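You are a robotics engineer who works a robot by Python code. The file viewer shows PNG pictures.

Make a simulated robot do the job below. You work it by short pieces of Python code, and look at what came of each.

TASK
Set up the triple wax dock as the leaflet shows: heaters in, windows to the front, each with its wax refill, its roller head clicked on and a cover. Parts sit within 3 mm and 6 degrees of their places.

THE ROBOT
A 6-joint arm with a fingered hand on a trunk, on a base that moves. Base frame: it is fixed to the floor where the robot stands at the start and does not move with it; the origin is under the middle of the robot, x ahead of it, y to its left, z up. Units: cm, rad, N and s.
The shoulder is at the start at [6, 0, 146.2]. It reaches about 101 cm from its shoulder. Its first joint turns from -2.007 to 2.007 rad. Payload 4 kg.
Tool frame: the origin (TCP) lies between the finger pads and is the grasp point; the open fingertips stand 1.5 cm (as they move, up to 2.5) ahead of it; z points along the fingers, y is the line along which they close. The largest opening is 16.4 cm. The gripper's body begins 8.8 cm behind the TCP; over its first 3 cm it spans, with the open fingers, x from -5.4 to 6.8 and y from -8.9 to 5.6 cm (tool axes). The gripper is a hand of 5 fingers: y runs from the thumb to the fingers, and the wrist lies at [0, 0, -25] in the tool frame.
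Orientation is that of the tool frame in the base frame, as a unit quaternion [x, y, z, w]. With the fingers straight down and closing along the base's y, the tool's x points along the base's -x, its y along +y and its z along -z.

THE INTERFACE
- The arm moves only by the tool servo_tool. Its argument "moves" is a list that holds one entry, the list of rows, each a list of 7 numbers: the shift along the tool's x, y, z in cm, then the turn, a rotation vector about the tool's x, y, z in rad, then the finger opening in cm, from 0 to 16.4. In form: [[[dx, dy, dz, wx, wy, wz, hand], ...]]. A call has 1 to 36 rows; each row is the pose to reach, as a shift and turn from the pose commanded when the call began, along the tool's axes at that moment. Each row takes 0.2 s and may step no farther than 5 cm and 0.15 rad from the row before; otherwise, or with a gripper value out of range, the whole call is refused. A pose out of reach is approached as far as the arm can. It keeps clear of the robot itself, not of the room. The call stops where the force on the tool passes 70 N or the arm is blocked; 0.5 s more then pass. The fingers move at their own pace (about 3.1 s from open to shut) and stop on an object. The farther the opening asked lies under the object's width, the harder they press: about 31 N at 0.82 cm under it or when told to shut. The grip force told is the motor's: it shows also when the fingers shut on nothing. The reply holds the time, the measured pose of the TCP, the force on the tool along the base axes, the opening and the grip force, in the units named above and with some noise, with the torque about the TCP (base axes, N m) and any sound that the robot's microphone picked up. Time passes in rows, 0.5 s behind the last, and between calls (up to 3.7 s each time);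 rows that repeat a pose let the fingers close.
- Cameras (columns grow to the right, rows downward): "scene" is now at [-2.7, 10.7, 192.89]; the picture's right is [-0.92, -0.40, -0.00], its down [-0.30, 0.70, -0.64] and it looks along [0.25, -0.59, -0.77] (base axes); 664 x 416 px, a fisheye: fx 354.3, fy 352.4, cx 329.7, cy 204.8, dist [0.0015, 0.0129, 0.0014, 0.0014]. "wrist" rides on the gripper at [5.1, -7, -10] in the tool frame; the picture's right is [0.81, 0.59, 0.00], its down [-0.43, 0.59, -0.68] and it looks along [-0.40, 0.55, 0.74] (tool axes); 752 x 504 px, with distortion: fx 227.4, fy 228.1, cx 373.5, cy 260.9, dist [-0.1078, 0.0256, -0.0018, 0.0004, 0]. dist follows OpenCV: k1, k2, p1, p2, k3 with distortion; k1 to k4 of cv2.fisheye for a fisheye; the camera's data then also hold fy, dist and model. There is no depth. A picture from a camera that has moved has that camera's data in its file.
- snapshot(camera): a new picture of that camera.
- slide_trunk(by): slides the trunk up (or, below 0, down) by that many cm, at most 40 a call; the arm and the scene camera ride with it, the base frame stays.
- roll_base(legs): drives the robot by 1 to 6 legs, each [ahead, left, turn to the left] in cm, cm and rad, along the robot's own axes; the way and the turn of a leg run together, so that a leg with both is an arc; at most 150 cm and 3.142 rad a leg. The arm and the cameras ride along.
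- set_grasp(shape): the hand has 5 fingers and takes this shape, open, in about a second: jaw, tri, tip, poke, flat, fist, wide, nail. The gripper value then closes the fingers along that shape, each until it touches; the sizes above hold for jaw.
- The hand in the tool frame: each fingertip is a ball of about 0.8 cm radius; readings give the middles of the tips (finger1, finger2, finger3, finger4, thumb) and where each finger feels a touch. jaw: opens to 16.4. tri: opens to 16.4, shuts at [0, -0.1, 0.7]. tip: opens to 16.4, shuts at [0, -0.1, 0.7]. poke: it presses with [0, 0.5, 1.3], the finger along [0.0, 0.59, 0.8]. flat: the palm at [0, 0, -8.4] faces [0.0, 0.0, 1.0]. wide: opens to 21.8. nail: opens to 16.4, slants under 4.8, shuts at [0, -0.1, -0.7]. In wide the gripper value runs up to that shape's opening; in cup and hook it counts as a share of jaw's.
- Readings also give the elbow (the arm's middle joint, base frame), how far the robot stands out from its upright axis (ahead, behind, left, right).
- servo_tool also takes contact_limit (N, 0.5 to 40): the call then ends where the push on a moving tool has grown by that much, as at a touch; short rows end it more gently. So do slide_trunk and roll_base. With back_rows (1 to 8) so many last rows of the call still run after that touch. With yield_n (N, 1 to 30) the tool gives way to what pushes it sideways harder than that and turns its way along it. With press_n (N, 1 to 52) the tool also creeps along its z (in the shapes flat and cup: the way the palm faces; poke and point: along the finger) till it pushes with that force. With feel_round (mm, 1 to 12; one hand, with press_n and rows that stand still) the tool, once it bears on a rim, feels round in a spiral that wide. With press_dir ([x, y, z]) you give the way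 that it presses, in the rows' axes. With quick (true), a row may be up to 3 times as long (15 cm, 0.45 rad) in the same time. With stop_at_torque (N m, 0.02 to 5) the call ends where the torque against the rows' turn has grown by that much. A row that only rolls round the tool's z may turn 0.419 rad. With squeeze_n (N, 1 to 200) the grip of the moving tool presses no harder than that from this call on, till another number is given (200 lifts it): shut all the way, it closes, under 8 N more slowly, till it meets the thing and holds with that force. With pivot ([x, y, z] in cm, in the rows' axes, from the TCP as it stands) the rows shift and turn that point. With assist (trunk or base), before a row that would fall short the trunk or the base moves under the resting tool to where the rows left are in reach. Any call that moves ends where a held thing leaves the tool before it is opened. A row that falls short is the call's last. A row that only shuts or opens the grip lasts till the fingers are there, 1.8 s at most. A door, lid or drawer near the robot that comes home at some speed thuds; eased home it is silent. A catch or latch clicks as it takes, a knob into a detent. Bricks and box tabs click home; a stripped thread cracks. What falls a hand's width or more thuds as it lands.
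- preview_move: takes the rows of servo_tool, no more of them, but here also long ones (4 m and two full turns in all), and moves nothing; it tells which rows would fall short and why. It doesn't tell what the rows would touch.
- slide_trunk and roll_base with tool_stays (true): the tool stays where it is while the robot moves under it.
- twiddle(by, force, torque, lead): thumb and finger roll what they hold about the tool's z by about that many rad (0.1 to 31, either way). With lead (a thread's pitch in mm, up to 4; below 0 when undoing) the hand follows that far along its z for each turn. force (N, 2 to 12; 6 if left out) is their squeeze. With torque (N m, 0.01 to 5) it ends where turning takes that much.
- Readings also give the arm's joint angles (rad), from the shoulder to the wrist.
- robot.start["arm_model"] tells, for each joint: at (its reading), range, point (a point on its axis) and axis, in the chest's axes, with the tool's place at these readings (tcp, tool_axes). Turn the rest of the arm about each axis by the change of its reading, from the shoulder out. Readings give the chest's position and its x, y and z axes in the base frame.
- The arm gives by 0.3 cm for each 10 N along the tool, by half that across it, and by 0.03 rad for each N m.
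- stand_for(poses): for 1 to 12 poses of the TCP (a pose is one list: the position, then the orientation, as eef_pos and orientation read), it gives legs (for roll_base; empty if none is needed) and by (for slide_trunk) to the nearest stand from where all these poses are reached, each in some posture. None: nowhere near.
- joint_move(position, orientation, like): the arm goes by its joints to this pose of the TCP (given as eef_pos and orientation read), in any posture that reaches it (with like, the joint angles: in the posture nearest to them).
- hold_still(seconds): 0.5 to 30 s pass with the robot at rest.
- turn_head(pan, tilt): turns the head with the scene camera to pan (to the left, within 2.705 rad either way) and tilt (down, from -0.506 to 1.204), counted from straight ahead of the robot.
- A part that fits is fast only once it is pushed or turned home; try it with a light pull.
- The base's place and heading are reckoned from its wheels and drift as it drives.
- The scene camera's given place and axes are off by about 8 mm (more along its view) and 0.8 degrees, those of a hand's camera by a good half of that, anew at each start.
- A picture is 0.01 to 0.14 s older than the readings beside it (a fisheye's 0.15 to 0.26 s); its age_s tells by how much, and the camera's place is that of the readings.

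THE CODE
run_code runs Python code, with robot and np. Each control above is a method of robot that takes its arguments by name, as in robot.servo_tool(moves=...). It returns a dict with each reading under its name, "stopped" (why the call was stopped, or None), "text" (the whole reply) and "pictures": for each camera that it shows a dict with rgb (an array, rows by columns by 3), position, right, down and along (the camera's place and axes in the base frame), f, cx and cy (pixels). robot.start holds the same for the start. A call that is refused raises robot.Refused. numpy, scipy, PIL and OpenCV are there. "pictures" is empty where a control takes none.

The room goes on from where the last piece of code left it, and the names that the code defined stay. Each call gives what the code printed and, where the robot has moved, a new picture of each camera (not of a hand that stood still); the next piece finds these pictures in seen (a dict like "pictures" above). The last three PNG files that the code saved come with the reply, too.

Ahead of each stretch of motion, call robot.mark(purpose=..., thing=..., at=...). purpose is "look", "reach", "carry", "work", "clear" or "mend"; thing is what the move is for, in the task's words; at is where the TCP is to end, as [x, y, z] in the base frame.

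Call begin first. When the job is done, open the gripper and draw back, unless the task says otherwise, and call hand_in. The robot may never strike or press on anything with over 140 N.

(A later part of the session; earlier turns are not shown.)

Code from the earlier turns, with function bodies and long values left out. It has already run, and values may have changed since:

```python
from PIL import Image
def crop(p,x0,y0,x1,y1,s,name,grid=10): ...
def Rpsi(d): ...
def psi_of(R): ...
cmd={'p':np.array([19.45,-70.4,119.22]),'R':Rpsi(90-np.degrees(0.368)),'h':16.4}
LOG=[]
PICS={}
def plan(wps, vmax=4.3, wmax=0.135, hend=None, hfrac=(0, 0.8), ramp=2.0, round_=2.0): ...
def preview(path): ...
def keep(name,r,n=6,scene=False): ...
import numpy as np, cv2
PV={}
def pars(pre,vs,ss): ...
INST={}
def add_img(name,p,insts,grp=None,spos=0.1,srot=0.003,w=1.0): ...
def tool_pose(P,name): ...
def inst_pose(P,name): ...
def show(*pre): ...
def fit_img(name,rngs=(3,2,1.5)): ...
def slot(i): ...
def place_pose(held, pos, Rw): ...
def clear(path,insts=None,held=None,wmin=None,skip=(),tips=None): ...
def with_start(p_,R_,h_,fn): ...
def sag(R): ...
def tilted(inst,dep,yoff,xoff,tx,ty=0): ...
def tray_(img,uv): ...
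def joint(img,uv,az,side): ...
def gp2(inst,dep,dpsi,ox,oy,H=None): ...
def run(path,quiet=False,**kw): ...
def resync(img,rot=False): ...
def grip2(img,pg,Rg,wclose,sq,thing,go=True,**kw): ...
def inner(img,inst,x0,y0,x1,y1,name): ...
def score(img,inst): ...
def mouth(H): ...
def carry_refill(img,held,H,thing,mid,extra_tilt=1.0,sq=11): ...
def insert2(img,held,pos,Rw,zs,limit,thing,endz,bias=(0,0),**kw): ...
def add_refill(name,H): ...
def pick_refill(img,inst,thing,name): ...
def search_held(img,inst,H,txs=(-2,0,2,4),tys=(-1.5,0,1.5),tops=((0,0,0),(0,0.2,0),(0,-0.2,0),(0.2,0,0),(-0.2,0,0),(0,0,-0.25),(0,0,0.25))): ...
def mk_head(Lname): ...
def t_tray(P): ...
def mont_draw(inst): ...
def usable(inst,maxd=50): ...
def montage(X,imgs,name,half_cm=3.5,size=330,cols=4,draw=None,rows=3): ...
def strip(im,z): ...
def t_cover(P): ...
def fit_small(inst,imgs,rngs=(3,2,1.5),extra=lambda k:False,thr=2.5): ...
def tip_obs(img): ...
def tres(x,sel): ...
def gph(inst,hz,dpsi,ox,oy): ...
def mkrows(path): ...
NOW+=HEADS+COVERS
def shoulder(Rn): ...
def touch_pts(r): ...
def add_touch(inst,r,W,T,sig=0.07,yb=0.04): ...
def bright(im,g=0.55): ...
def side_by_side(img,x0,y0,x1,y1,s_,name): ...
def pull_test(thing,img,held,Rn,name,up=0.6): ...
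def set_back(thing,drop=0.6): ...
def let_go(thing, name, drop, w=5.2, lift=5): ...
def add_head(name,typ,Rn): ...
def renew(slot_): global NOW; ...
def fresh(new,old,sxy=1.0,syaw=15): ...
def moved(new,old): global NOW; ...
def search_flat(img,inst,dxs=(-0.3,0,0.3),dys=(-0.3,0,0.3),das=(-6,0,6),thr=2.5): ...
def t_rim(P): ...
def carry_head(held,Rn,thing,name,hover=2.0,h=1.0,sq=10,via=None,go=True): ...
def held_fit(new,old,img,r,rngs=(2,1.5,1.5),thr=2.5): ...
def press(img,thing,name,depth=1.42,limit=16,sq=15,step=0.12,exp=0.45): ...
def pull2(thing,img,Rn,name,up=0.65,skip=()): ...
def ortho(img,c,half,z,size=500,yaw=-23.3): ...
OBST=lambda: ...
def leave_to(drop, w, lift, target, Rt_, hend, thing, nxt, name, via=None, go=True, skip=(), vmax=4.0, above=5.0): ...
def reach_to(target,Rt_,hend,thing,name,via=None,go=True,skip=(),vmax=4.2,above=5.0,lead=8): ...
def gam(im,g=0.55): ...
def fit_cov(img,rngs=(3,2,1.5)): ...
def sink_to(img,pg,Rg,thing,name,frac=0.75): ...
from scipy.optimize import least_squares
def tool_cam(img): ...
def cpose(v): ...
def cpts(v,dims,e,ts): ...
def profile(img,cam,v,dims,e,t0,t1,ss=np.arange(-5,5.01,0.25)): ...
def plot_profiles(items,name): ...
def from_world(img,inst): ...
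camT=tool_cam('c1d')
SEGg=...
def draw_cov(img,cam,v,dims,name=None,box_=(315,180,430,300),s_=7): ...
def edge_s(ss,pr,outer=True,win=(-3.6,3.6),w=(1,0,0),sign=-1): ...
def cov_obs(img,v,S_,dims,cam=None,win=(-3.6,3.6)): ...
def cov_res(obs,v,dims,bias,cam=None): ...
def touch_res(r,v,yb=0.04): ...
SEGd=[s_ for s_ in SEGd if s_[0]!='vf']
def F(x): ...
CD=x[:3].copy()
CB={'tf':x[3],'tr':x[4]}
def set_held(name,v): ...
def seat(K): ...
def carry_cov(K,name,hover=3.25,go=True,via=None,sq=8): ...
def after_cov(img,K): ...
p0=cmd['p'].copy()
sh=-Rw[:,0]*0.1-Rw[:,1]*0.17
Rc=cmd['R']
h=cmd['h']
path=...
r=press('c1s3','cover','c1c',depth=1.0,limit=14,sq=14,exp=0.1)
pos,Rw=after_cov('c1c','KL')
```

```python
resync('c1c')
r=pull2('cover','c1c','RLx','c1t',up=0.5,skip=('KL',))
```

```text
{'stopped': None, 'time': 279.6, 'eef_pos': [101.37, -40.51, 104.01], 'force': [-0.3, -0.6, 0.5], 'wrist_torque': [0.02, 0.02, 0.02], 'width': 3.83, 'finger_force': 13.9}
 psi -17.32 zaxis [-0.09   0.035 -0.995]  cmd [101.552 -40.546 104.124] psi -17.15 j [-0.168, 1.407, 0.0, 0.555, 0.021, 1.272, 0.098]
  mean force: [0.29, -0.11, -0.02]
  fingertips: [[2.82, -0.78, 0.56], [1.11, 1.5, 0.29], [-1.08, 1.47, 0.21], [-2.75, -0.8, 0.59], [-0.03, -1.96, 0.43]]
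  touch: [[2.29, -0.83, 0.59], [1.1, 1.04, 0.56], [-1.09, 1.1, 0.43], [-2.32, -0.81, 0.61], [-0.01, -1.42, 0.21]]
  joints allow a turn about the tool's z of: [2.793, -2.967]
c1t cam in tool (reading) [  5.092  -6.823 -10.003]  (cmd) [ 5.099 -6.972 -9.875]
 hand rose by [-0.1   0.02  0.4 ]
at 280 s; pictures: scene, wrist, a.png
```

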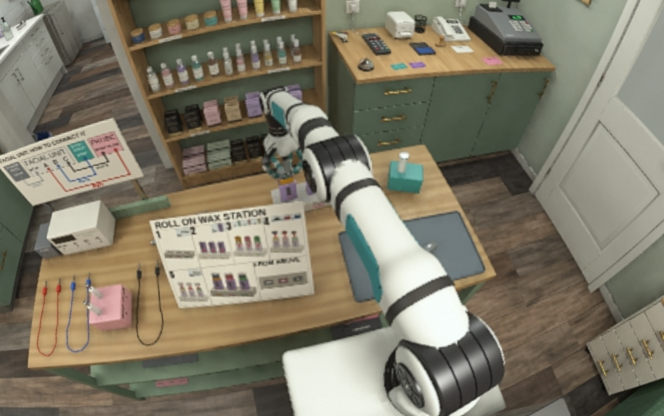

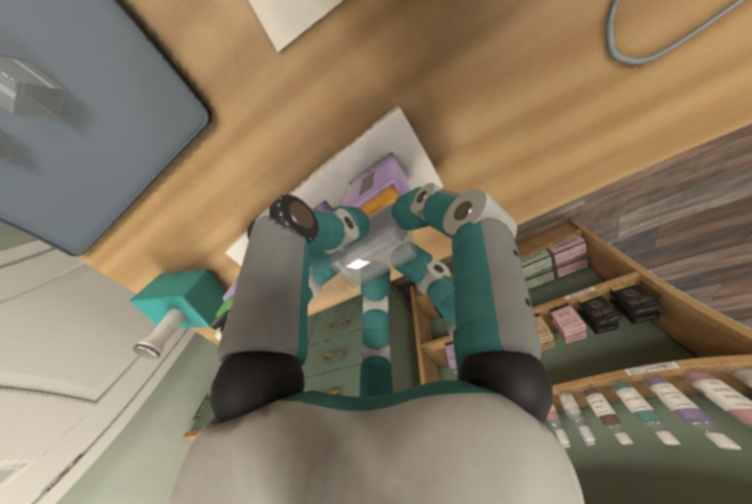

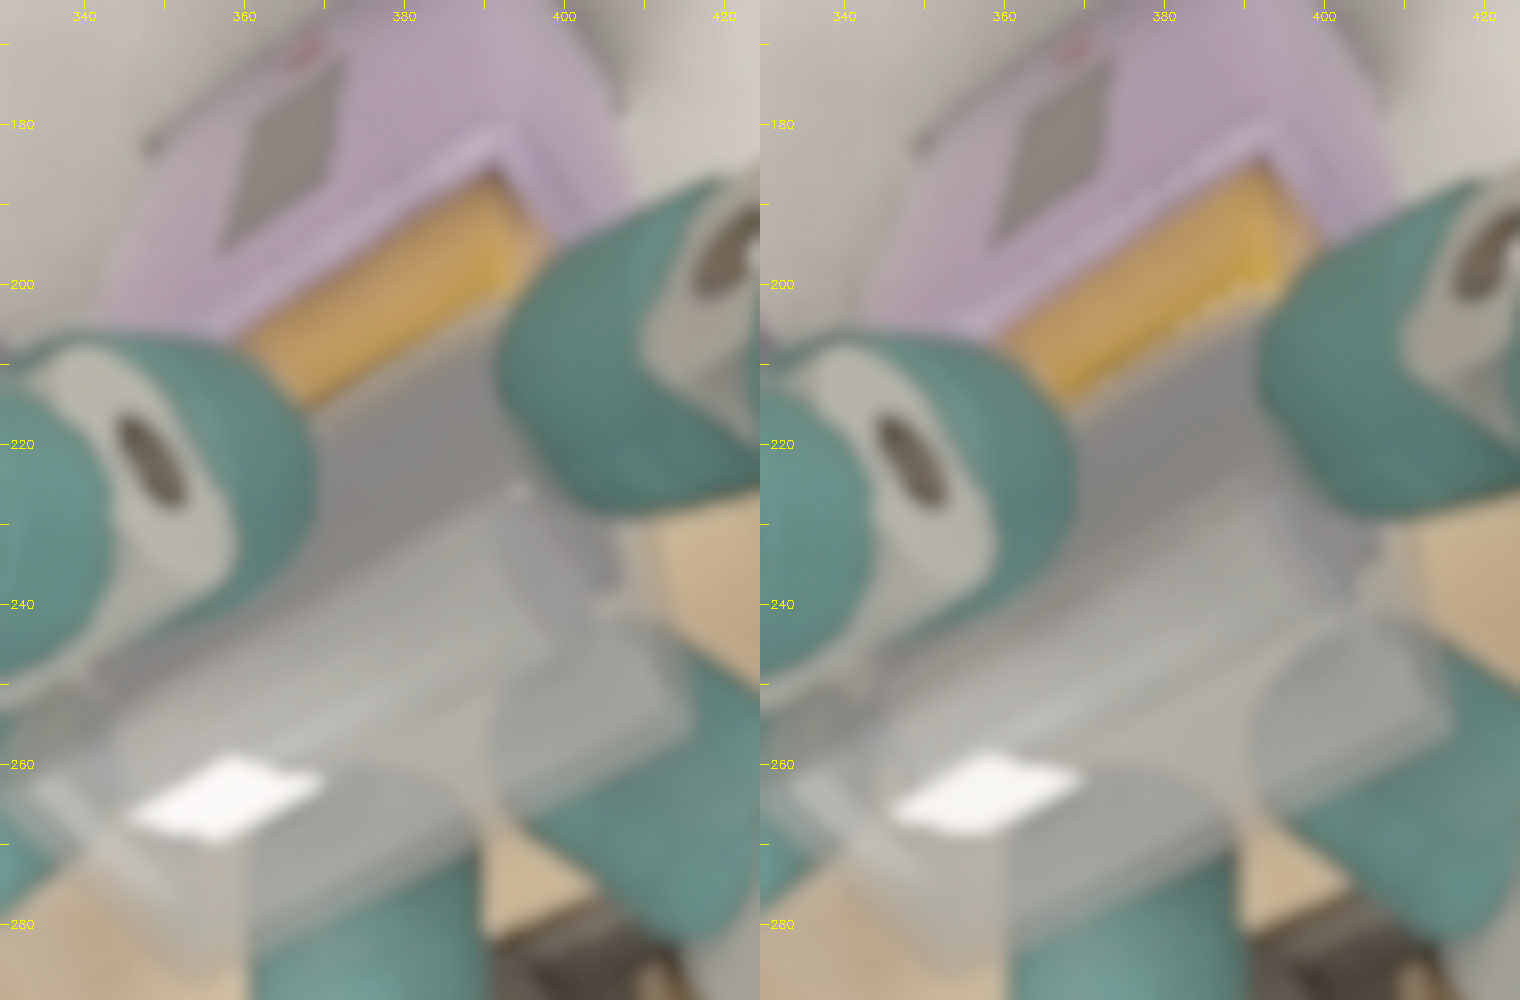

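```python
p0=cmd['p'].copy()
robot.mark(purpose='work',thing='cover',at=(p0+[0,0,-0.5]).tolist())
path=[(p0+[0,0,-z],cmd['R'],cmd['h']) for z in np.arange(0.2,1.95,0.15)]
if preview(path):
    r=run(path,contact_limit=24,squeeze_n=20); keep('c1c2',r)
    pos,Rw=after_cov('c1c2','KL')
```

```text
12 rows: every row is in reach
fingertips at the last pose, as now bent (base frame): [[101.3, -37.6, 101.7], [103.0, -39.9, 101.8], [102.4, -42.0, 101.7], [99.7, -42.9, 101.7], [99.4, -39.9, 102.0]]
{'stopped': "stopped in row 12: the force on the tool changed by as much as was asked; the commanded pose now lies on the row's line, as far along as the tool got", 'time': 282.8, 'eef_pos': [101.63, -40.51, 103.62], 'force': [-1.0, 0.6, 5.6], 'wrist_torque': [0.02, 0.09, -0.01], 'width': 3.91, 'finger_force': 20.5}
 psi -17.42 zaxis [-0.085  0.032 -0.996]  cmd [101.63 -40.51 103.62] psi -17.15 j [-0.169, 1.443, 0.0, 0.499, 0.017, 1.288, 0.101]
  fingertips: [[2.79, -0.77, 0.49], [0.79, 1.41, 0.23], [-0.7, 1.51, 0.16], [-2.81, -0.81, 0.53], [0.02, -1.9, 0.28]]
  touch: [[2.27, -0.87, 0.43], [0.79, 0.93, 0.5], [-0.89, 0.97, 0.5], [-2.32, -0.71, 0.51], [0.03, -1.38, 0.22]]
  joints allow a turn about the tool's z of: [2.793, -2.967]
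  stopped in row 12: the force on the tool changed by as much as was asked; the commanded pose now lies on the row's line, as far along as the tool got
c1c2 cam in tool (reading) [ 5.089 -6.88  -9.993]  (cmd) [ 5.147 -6.907 -9.945]
held underside vs target: offset [0.018 0.264 0.017] turn deg [ 0.366 -0.048 -0.03 ]
at 283 s; pictures: scene, wrist, b.png, a.png
```

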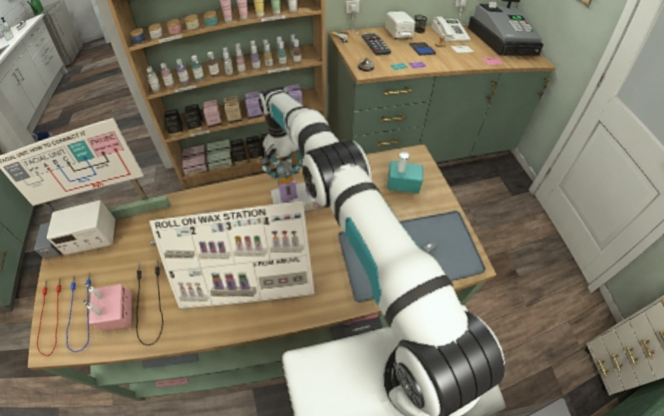

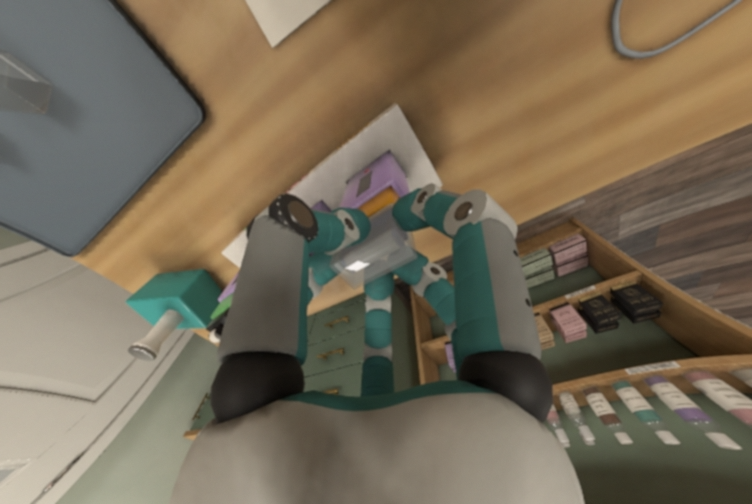

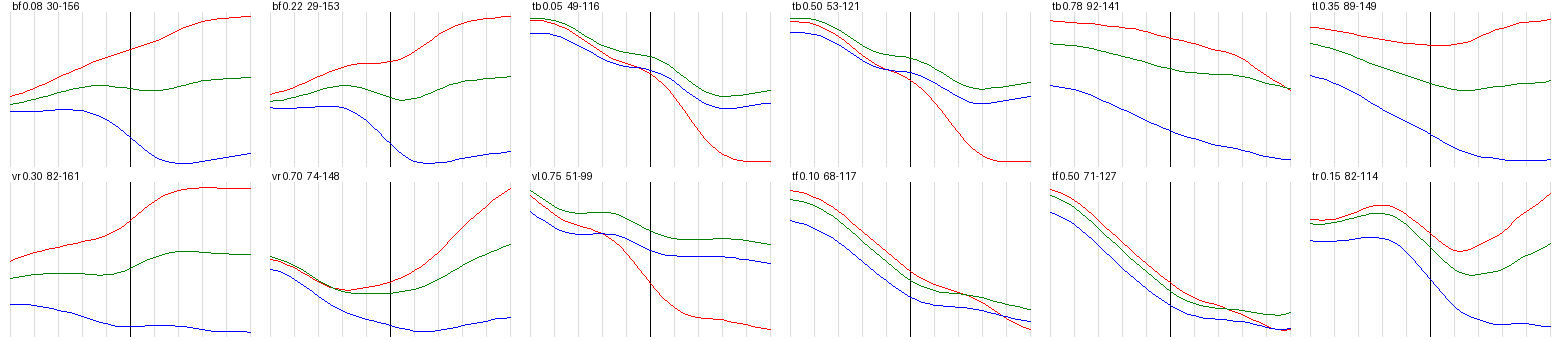

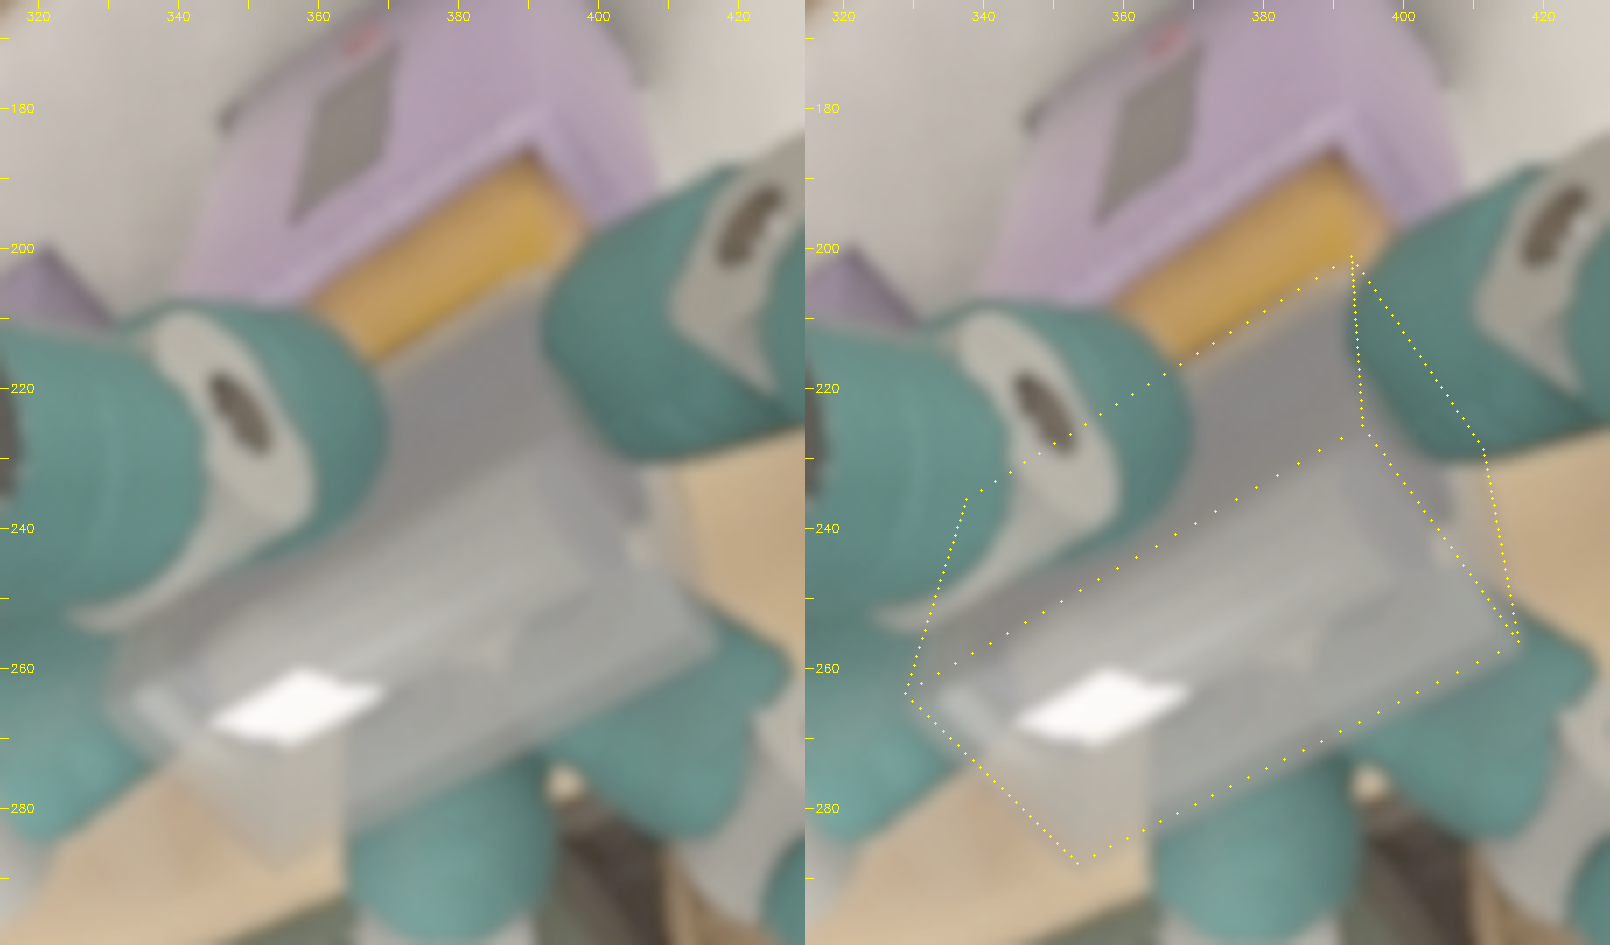

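```python
def off_cov(name,back=(0,0),up=0.12,w=5.55,lift=5.0):
    p0=cmd['p'].copy(); R0=cmd['R']; p1=p0+[0,0,up]+Rw[:,0]*back[0]+Rw[:,1]*back[1]
    robot.mark(purpose='clear',thing='cover',at=(p1+[0,0,lift]).tolist())
    path=([(p1,R0,cmd['h'])] if np.linalg.norm(p1-p0)>0.02 else [])+[(p1,R0,w)]
    path+=with_start(p1,R0,w,lambda:plan([(p1+[0,0,lift*0.65],R0),(p1+[0,0,lift],Rpsi(psi_of(R0)))],vmax=2.5))
    r=run(path); keep(name,r); return r
r=off_cov('C1r',back=(0,-0.15))
Hn,Rn=renew('L')
NOW.remove('KL'); 
add_img('C1r',PICS['C1r'],list(NOW)); fit_img('C1r',(3,2,1.5)); show(Hn,Rn)
def add_cov_on(name,Rn):
    INST[name]=dict(typ='cover',frame=Rn,base=lambda P:np.array([0,0,P['rH']])); pars(name+'.',[0]*6,[0.05,0.05,0.1,1.5,0.5,0.5])
add_cov_on('CL',Rn)
v=from_world('C1r','CL'); print(v)
Image.fromarray(np.hstack([bright(crop(PICS['C1r'],320,140,435,270,7,None)),draw_cov('C1r',camT,v,CD,box_=(320,140,435,270))])).save('a.png')
```

```text
{'stopped': None, 'time': 285.5, 'eef_pos': [101.6, -40.69, 108.43], 'force': [0.2, 0.6, -0.5], 'wrist_torque': [-0.04, 0.01, 0.0], 'width': 5.41, 'finger_force': 0.0}
 psi -17.41 zaxis [ 0.007 -0.002 -1.   ]  cmd [101.487 -40.464 108.74 ] psi -17.15 j [-0.173, 1.187, 0.0, 0.857, 0.003, 1.087, 0.108]
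  fingertips: [[3.37, -1.07, 0.72], [1.97, 2.84, 0.7], [-2.11, 2.91, 0.64], [-3.41, -1.1, 0.71], [-0.01, -3.49, 0.69]]
  joints allow a turn about the tool's z of: [2.793, -2.967]
C1r cam in tool (reading) [  5.27   -7.009 -10.172]  (cmd) [ 5.122 -6.884 -9.81 ]
HLxx.0=-0.043(0.04) HLxx.1=0.051(0.04) HLxx.2=-0.000(0.01) HLxx.3=0.193(0.58) HLxx.4=-0.002(0.17) HLxx.5=-0.049(0.18)
RLxx.0=-0.029(0.05) RLxx.1=-0.034(0.05) RLxx.2=-0.005(0.03) RLxx.3=-0.189(0.84) RLxx.4=0.074(0.24) RLxx.5=-0.179(0.24)
[ 0.116 -0.502  6.993 -0.172 -0.226 -0.346]
at 285 s; pictures: scene, wrist, a.png
```

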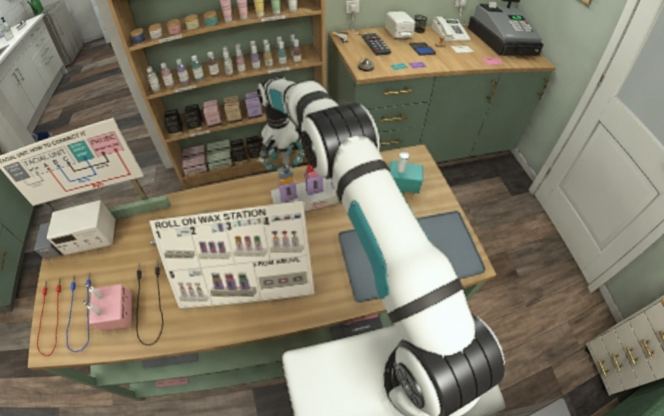

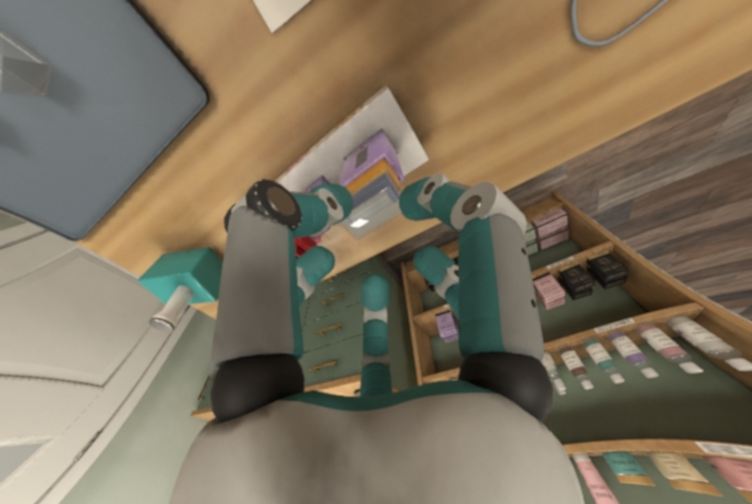

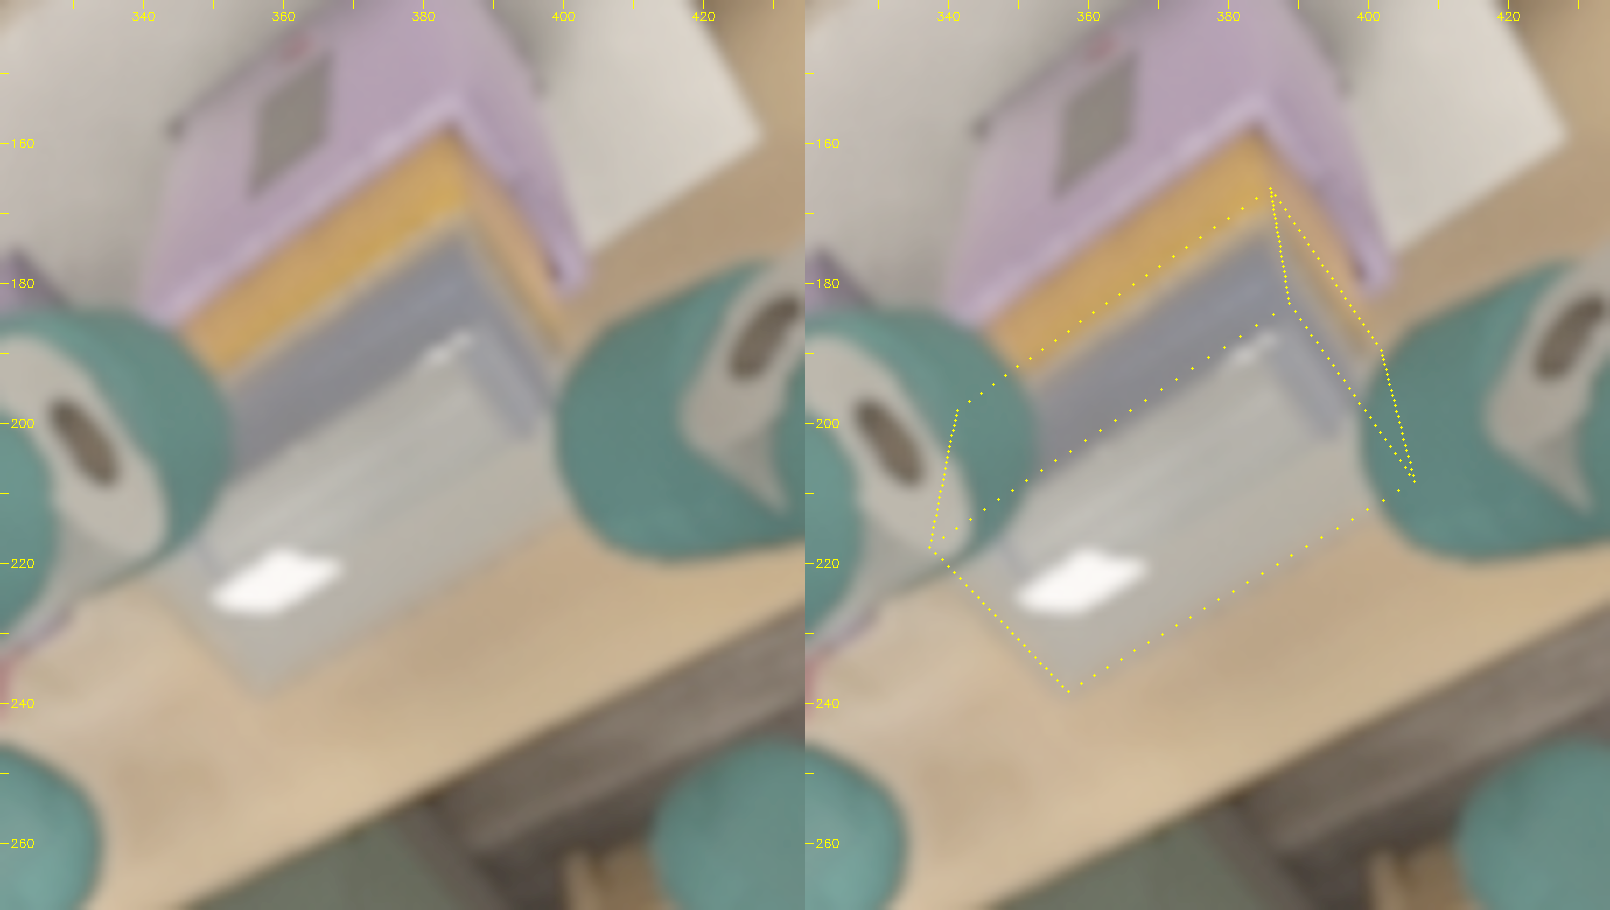

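```python
COVS=['CL']
OBST=lambda:NOW+['rimB','rimL','rimR']+COVS
pg,Rg=gp2('c2',1.5,0,0,0.27,H=PV['vH']); print(pg)
r=reach_to(pg+[0,0,3.6],Rg,5.55,'cover','c2h',lead=7,go=False)
```

```text
[ 65.785 -56.42   88.682]
clearance {'c2': (1.52, 12, 3), 'CL': (2.73, 2, 1), 'KM': (3.4, 2, 2), 'leaf': (3.73, 4, 5)}
13 rows: every row is in reach
fingertips at the last pose, as now bent (base frame): [[65.8, -52.8, 91.1], [69.2, -55.3, 91.1], [67.9, -59.2, 91.2], [63.7, -59.2, 91.1], [62.5, -55.3, 91.1]]
at 285 s; pictures: scene, wrist
```

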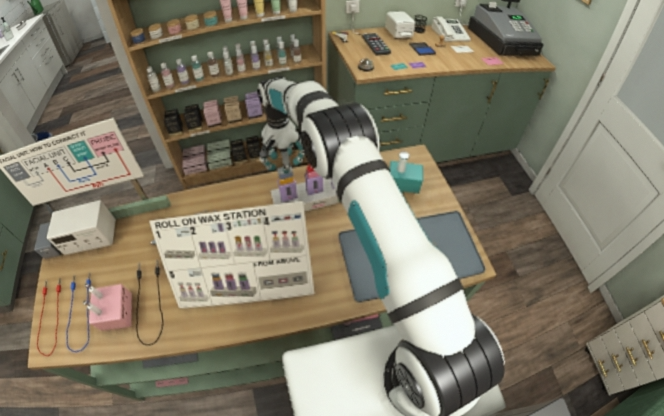

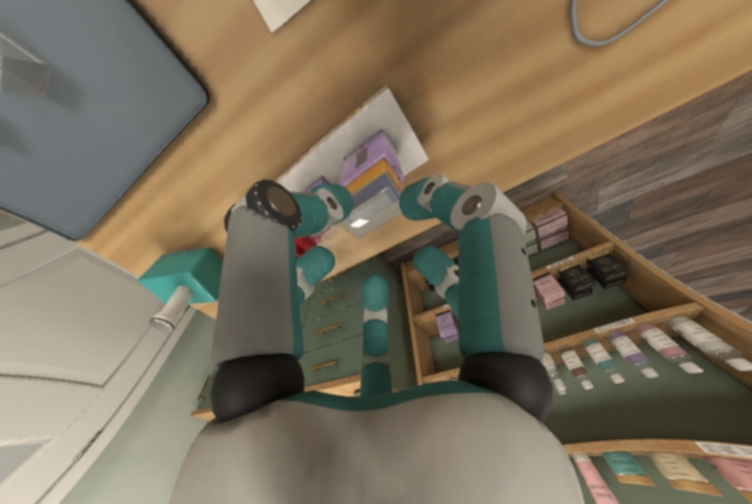

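```python
def reach_down(pg,Rg,hend,thing,name,lead=7,go=True):
    p1=cmd['p']; R0=cmd['R']; pc=pg+np.array([0.08,-0.02,0.05]); dirn=(pc-p1)*[1,1,0]; dirn/=np.linalg.norm(dirn)
    wps=[(p1+[0,0,0.5]+dirn*lead,R0),(pc+[0,0,9]-dirn*2,Rg),(pc+[0,0,4.2],Rg)]
    path=plan(wps,vmax=4.2,hend=hend,hfrac=(0.3,0.5))[:-1]
    path+=[(pc+[0,0,z],Rg,hend) for z in(4.0,2.9,1.9,1.1,0.5,0.15,0)]
    print([np.round(q[0]-pc,1).tolist() for q in path[-10:-5]])
    clear(path,OBST())
    if not preview(path) or not go: return None
    robot.mark(purpose='reach',thing=thing,at=pg.tolist())
    r=run(path); keep(name,r); return r
r=reach_down(pg,Rg,5.55,'cover','c2d')
add_img('c2d',PICS['c2d'],list(NOW)); fit_cov('c2d'); show('c2.')
Rt,tt=tool_pose(PV,'c2d'); Ro,to=inst_pose(PV,'c2'); print((tt-to)@Ro, psi_of(Rt),Rt[:,2])
vd=from_world('c2d','c2'); od=cov_obs('c2d',vd,SEGd,CD); print([(o[0],round(o[4],2)) for o in od])
sol=least_squares(lambda x:np.r_[cov_res(od,vd+[x[0],x[1],x[2],x[3],0,0],CD,CB)/0.2,x/[0.1,0.1,0.05,1]],np.zeros(4),loss='soft_l1'); vd=vd+np.r_[sol.x,0,0]; print(vd,sol.fun.round(1))
draw_cov('c2d',camT,vd,CD,'a.png');
```

```text
[[4.8, 2.2, 10.2], [2.2, 1.0, 8.1], [0.5, 0.2, 5.5], [0.0, 0.0, 4.0], [0.0, 0.0, 2.9]]
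clearance {'c2': (0.33, 18, 3), 'tray': (0.62, 18), 'CL': (2.74, 2, 1), 'c3': (3.42, 18, 3), 'KM': (3.42, 2, 2), 'leaf': (3.83, 4, 5)}
19 rows: every row is in reach
fingertips at the last pose, as now bent (base frame): [[65.9, -52.8, 87.6], [69.3, -55.4, 87.6], [68.0, -59.3, 87.7], [63.8, -59.3, 87.6], [62.6, -55.3, 87.5]]
{'stopped': None, 'time': 290.0, 'eef_pos': [65.91, -56.39, 88.37], 'force': [0.1, -0.6, -0.2], 'wrist_torque': [0.01, 0.01, 0.02], 'width': 5.41, 'finger_force': 0.0}
 psi -17.98 zaxis [ 0.004 -0.002 -1.   ]  cmd [ 65.865 -56.44   88.732] psi -17.81 j [0.332, 1.089, 0.0, 1.826, -0.002, 0.22, -0.384]
  fingertips: [[3.37, -1.07, 0.72], [1.97, 2.84, 0.7], [-2.11, 2.91, 0.64], [-3.41, -1.1, 0.71], [-0.01, -3.49, 0.69]]
  joints allow a turn about the tool's z of: [3.316, -2.618]
c2d cam in tool (reading) [  5.133  -6.954 -10.015]  (cmd) [ 5.222 -6.957 -9.618]
c2.0=65.527(0.02) c2.1=-56.338(0.02) c2.3=-17.855(0.18)
[0.017 0.44  1.763] -17.89980701206348 [ 0.005 -0.006 -1.   ]
[('bf', np.float64(-0.47)), ('bf', np.float64(-0.5)), ('tb', np.float64(-0.07)), ('tb', np.float64(0.23)), ('tl', np.float64(-0.34)), ('vr', np.float64(-0.23)), ('vl', np.float64(-0.19)), ('br', np.float64(-0.01)), ('tf', np.float64(-1.66)), ('tf', np.float64(-0.75)), ('tr', np.float64(-0.28))]
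[ 0.001 -0.402  1.805 -0.125 -0.369  0.224] [-0.  -0.7 -1.3  0.8 -0.9 -0.6  0.7  0.9 -3.1  0.9 -0.4 -0.2  0.5  0.9 -0.2]
at 290 s; pictures: scene, wrist, a.png
```

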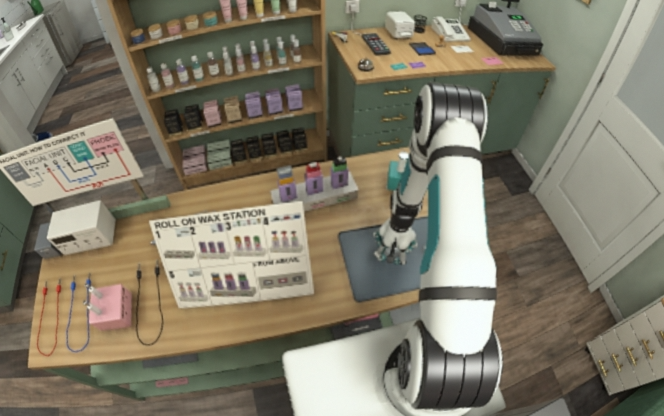

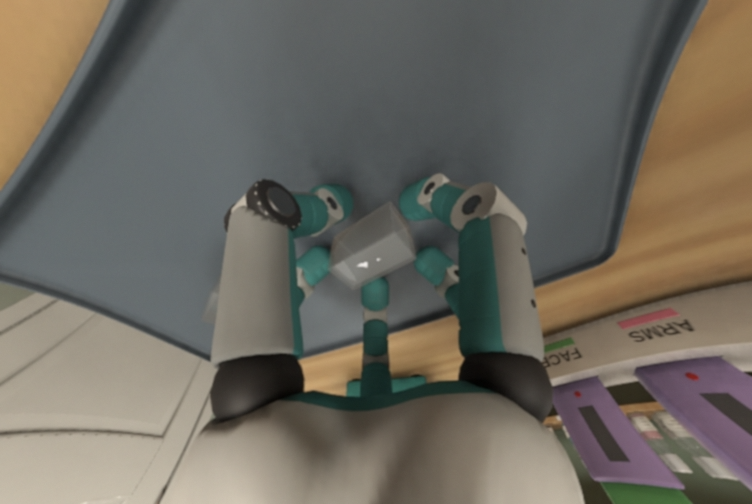

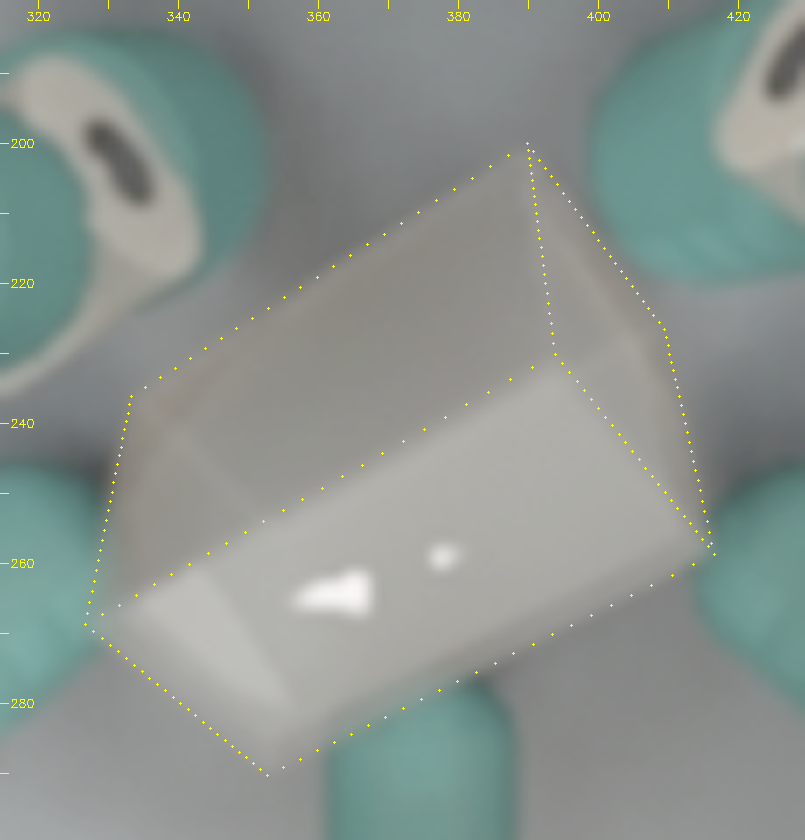

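```python
robot.mark(purpose='reach',thing='cover',at=tt.tolist())
r=run([(cmd['p'],cmd['R'],1.8)],squeeze_n=8); p=keep('c2g',r)
def fit_held_cov(img,r,v0,S_=SEGg):
    v=v0.copy()
    for win in((-4.5,4.5),(-2,2),(-1.5,1.5)):
        og=cov_obs(img,v,S_,CD,win=win)
        sol=least_squares(lambda x:np.r_[cov_res(og,x,CD,CB)/0.2,touch_res(r,x),(x-v0)/[0.3,0.3,0.15,2,6,2]],v,loss='soft_l1'); v=sol.x
    sd=np.sqrt(np.diag(np.linalg.inv(sol.jac.T@sol.jac))); print(v.round(2),sd.round(2),sol.fun.round(1))
    items=[]
    for e_,t0,t1 in [q[:3] for q in S_]:
        ss,pr,uv,n=profile(img,camT,v,CD,e_,t0,t1); items.append(('%s %.2f'%(e_,t0),ss,pr))
    plot_profiles(items,'b.png')
    Image.fromarray(np.hstack([bright(crop(PICS[img],315,180,430,305,7,None)),draw_cov(img,camT,v,CD,box_=(315,180,430,305))])).save('a.png')
    return v
vC=fit_held_cov('c2g',r,np.array([0,-0.05,vd[2]-0.12,-0.3,5,0]))
```

```text
{'stopped': None, 'time': 291.3, 'eef_pos': [65.94, -56.34, 88.38], 'force': [1.3, 0.4, 0.1], 'wrist_torque': [0.02, -0.04, -0.02], 'width': 3.6, 'finger_force': 8.0}
 psi -17.98 zaxis [ 0.001 -0.002 -1.   ]  cmd [ 65.865 -56.44   88.732] psi -17.81 j [0.33, 1.087, 0.0, 1.826, -0.002, 0.22, -0.382]
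  mean force: [-0.12, -0.15, 0.5]
  fingertips: [[2.67, -0.69, 0.71], [1.15, 1.65, 0.41], [-1.23, 1.59, 0.28], [-2.89, -0.83, 0.68], [0.02, -2.08, 0.48]]
  touch: [[2.19, -0.74, 0.72], [1.06, 1.04, 0.4], [-1.06, 1.04, 0.33], [-2.34, -0.87, 0.66], [0.0, -1.43, 0.42]]
  joints allow a turn about the tool's z of: [3.316, -2.618]
c2g cam in tool (reading) [ 5.126 -6.992 -9.997]  (cmd) [ 5.276 -6.953 -9.628]
[-0.09 -0.09  1.72 -0.31  4.54  0.08] [0.02 0.02 0.02 0.34 0.3  0.37] [-0.2  0.6 -0.5  0.4 -0.   0.4  0.9 -1.9 -0.3 -0.7  0.7  0.3 -0.2  0.7 -0.2 -0.3 -0.1  0.2 -0.  -0.1  0. ]
at 291 s; pictures: scene, wrist, b.png, a.png
```

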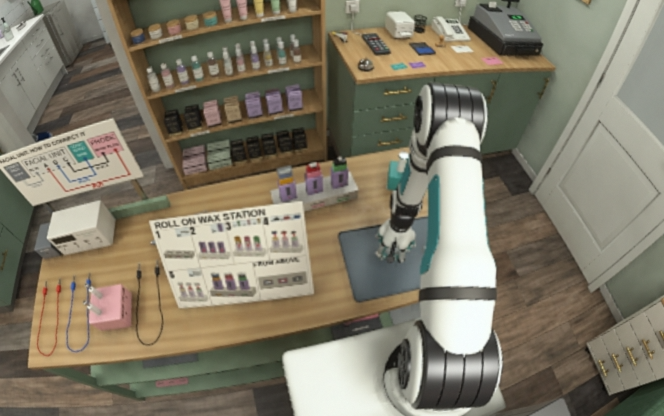

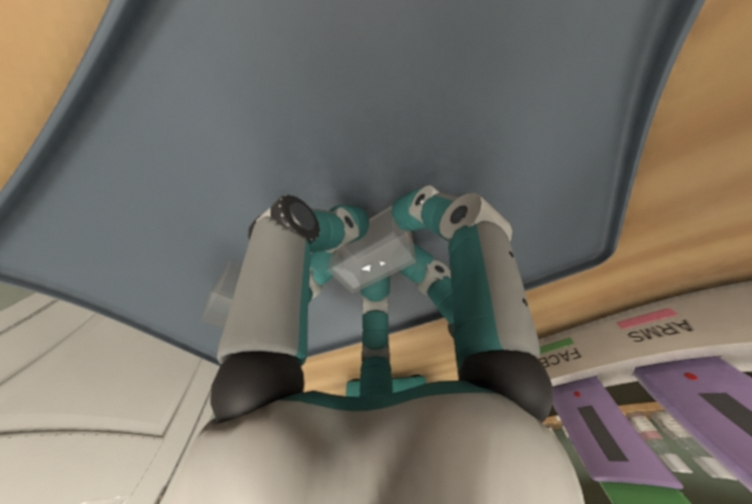

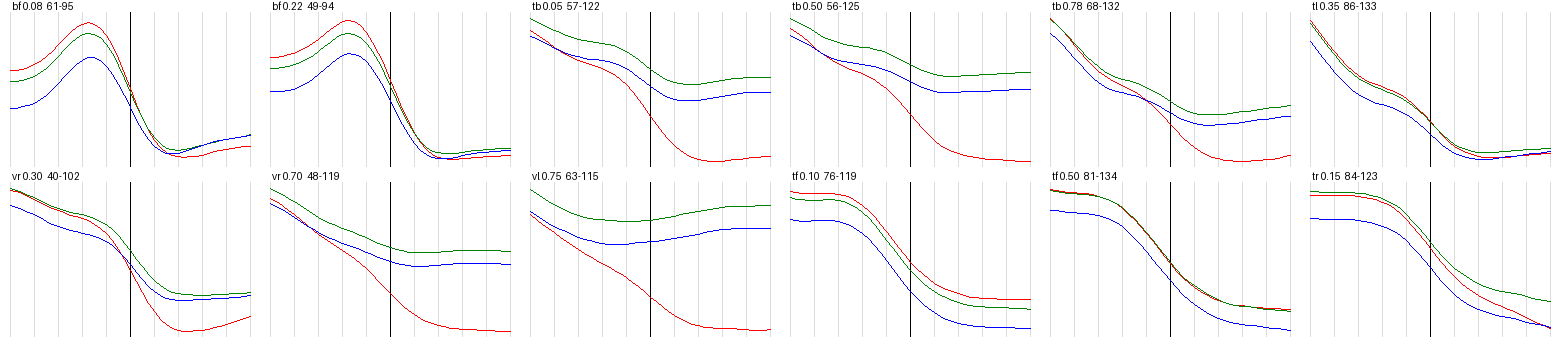

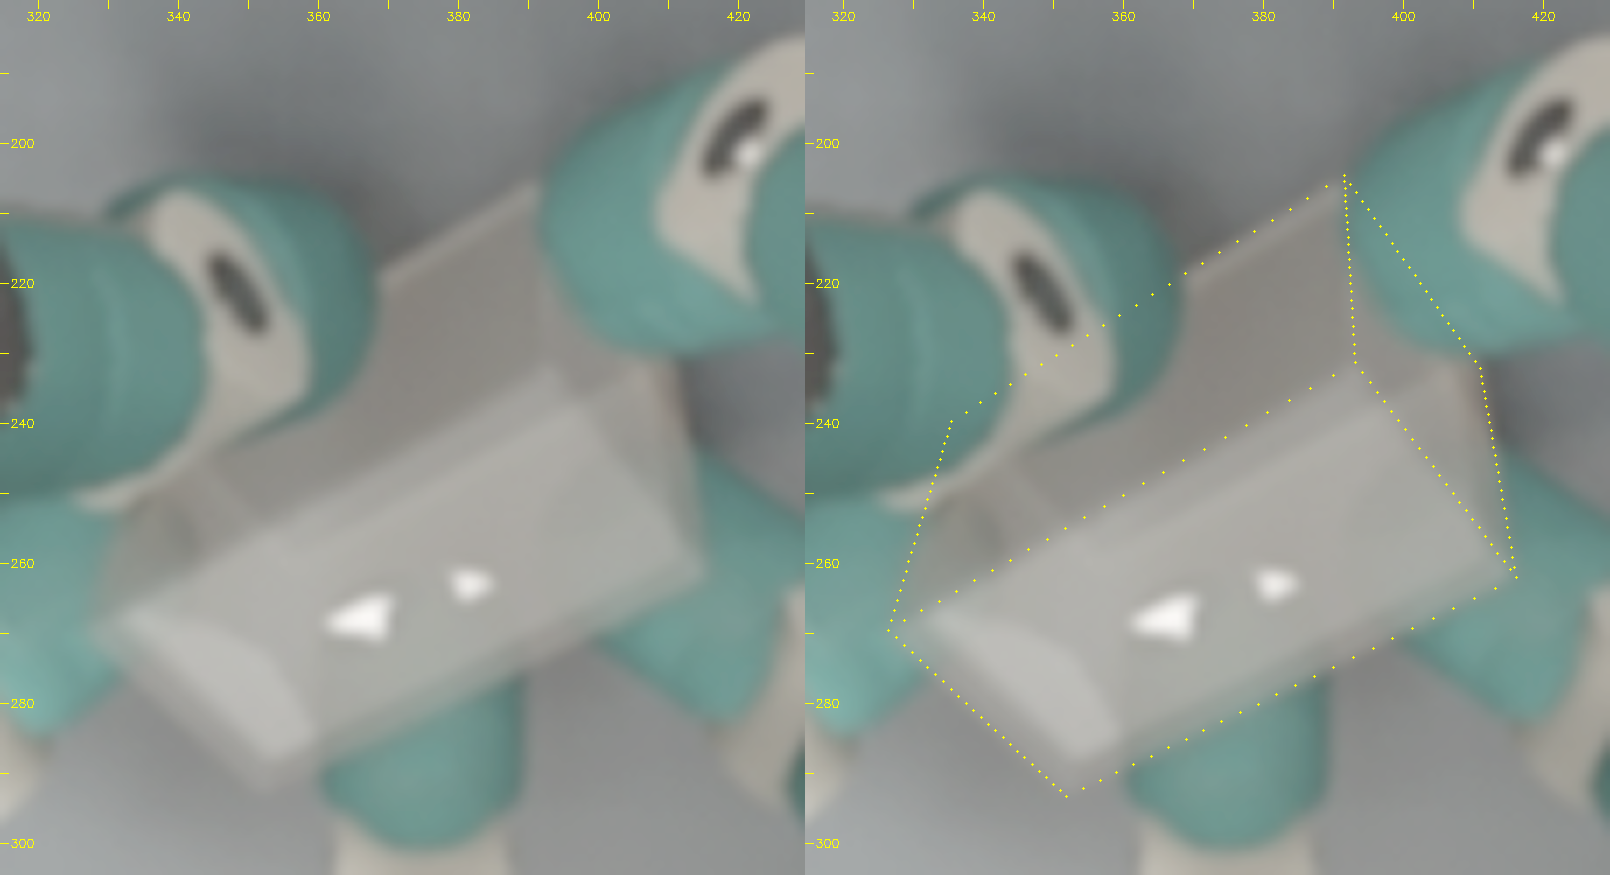

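```python
set_held('cv',vC); NOW.remove('c2')
def carry_cov2(K,name,hover=2.0,go=True,via=None,sq=8):
    pos,Rw,_=seat(K); ph,Rh=place_pose('cv',pos,Rw); p0=cmd['p']; R0=cmd['R']; up=Rw[:,2]; h=cmd['h']
    Re=sag(Rh); dirn=(ph-p0)*[1,1,0]; dirn/=np.linalg.norm(dirn)
    wps=[(p0+[0,0,6],R0)]+(via or [])+[(ph+up*6-dirn*9,Re),(ph+up*5.8-dirn*0.8,Re),(ph+up*4.1,Re)]
    path=plan(wps,vmax=3.6)+[(ph+up*z,Re,h) for z in(3.7,3.3,2.9,2.5,2.2,hover)]
    clear(path,OBST(),held='cv',tips=LOG[-1][0]['fingertips'],skip=(K,))
    if not preview(path) or not go: return None
    robot.mark(purpose='carry',thing='cover',at=(ph+up*hover).tolist())
    r=run(path,squeeze_n=sq); keep(name,r); return r
r=carry_cov2('KM','c2p')
pos,Rw=after_cov('c2p','KM'); show('KM','RMx','HMx')
side_by_side('c2p',310,150,440,240,6,'c.png')
```

```text
clearance {'tray': (0.86, 0), 'RMx': (1.25, 19, 6), 'CL': (1.95, 19, 0), 'KR': (2.86, 19, 3), 'RRx': (3.51, 19, 3), 'RLxx': (3.72, 19, 0), 'c3': (3.96, 0, 3)}
20 rows: every row is in reach
fingertips at the last pose, as now bent (base frame): [[98.8, -46.3, 104.2], [100.4, -48.6, 104.4], [99.7, -50.8, 104.5], [96.8, -51.6, 104.2], [96.6, -48.4, 104.5]]
{'stopped': None, 'time': 296.3, 'eef_pos': [98.5, -49.19, 104.81], 'force': [0.7, 0.0, -0.1], 'wrist_torque': [-0.01, 0.01, -0.02], 'width': 3.6, 'finger_force': 8.1}
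 psi -19.38 zaxis [-0.06   0.019 -0.998]  cmd [ 98.646 -49.063 105.106] psi -19.07 j [-0.047, 1.302, 0.0, 0.735, 0.002, 1.166, 0.019]
  fingertips: [[2.68, -0.78, 0.7], [1.15, 1.65, 0.41], [-1.26, 1.56, 0.42], [-2.89, -0.83, 0.68], [0.0, -2.03, 0.37]]
  touch: [[2.2, -0.8, 0.63], [1.08, 0.96, 0.49], [-1.17, 1.01, 0.36], [-2.44, -0.82, 0.68], [0.03, -1.38, 0.46]]
  joints allow a turn about the tool's z of: [2.967, -2.967]
c2p cam in tool (reading) [  5.289  -6.945 -10.086]  (cmd) [ 5.184 -7.036 -9.741]
held underside vs target: offset [ 0.072 -0.016  1.722] turn deg [ 0.586 -0.067 -0.404]
KM.0=0.015(0.01) KM.1=0.013(0.02) KM.2=0.118(0.03) KM.3=1.541(0.35) KM.4=0.692(0.30) KM.5=-0.203(0.24)
RMx.0=0.017(0.04) RMx.1=0.010(0.04) RMx.2=-0.026(0.02) RMx.3=-1.827(0.33) RMx.4=0.169(0.21) RMx.5=0.065(0.19)
HMx.0=0.056(0.02) HMx.1=0.054(0.02) HMx.2=-0.004(0.01) HMx.3=0.097(0.15) HMx.4=0.116(0.09) HMx.5=0.032(0.11)
at 296 s; pictures: scene, wrist, b.png, a.png, c.png
```

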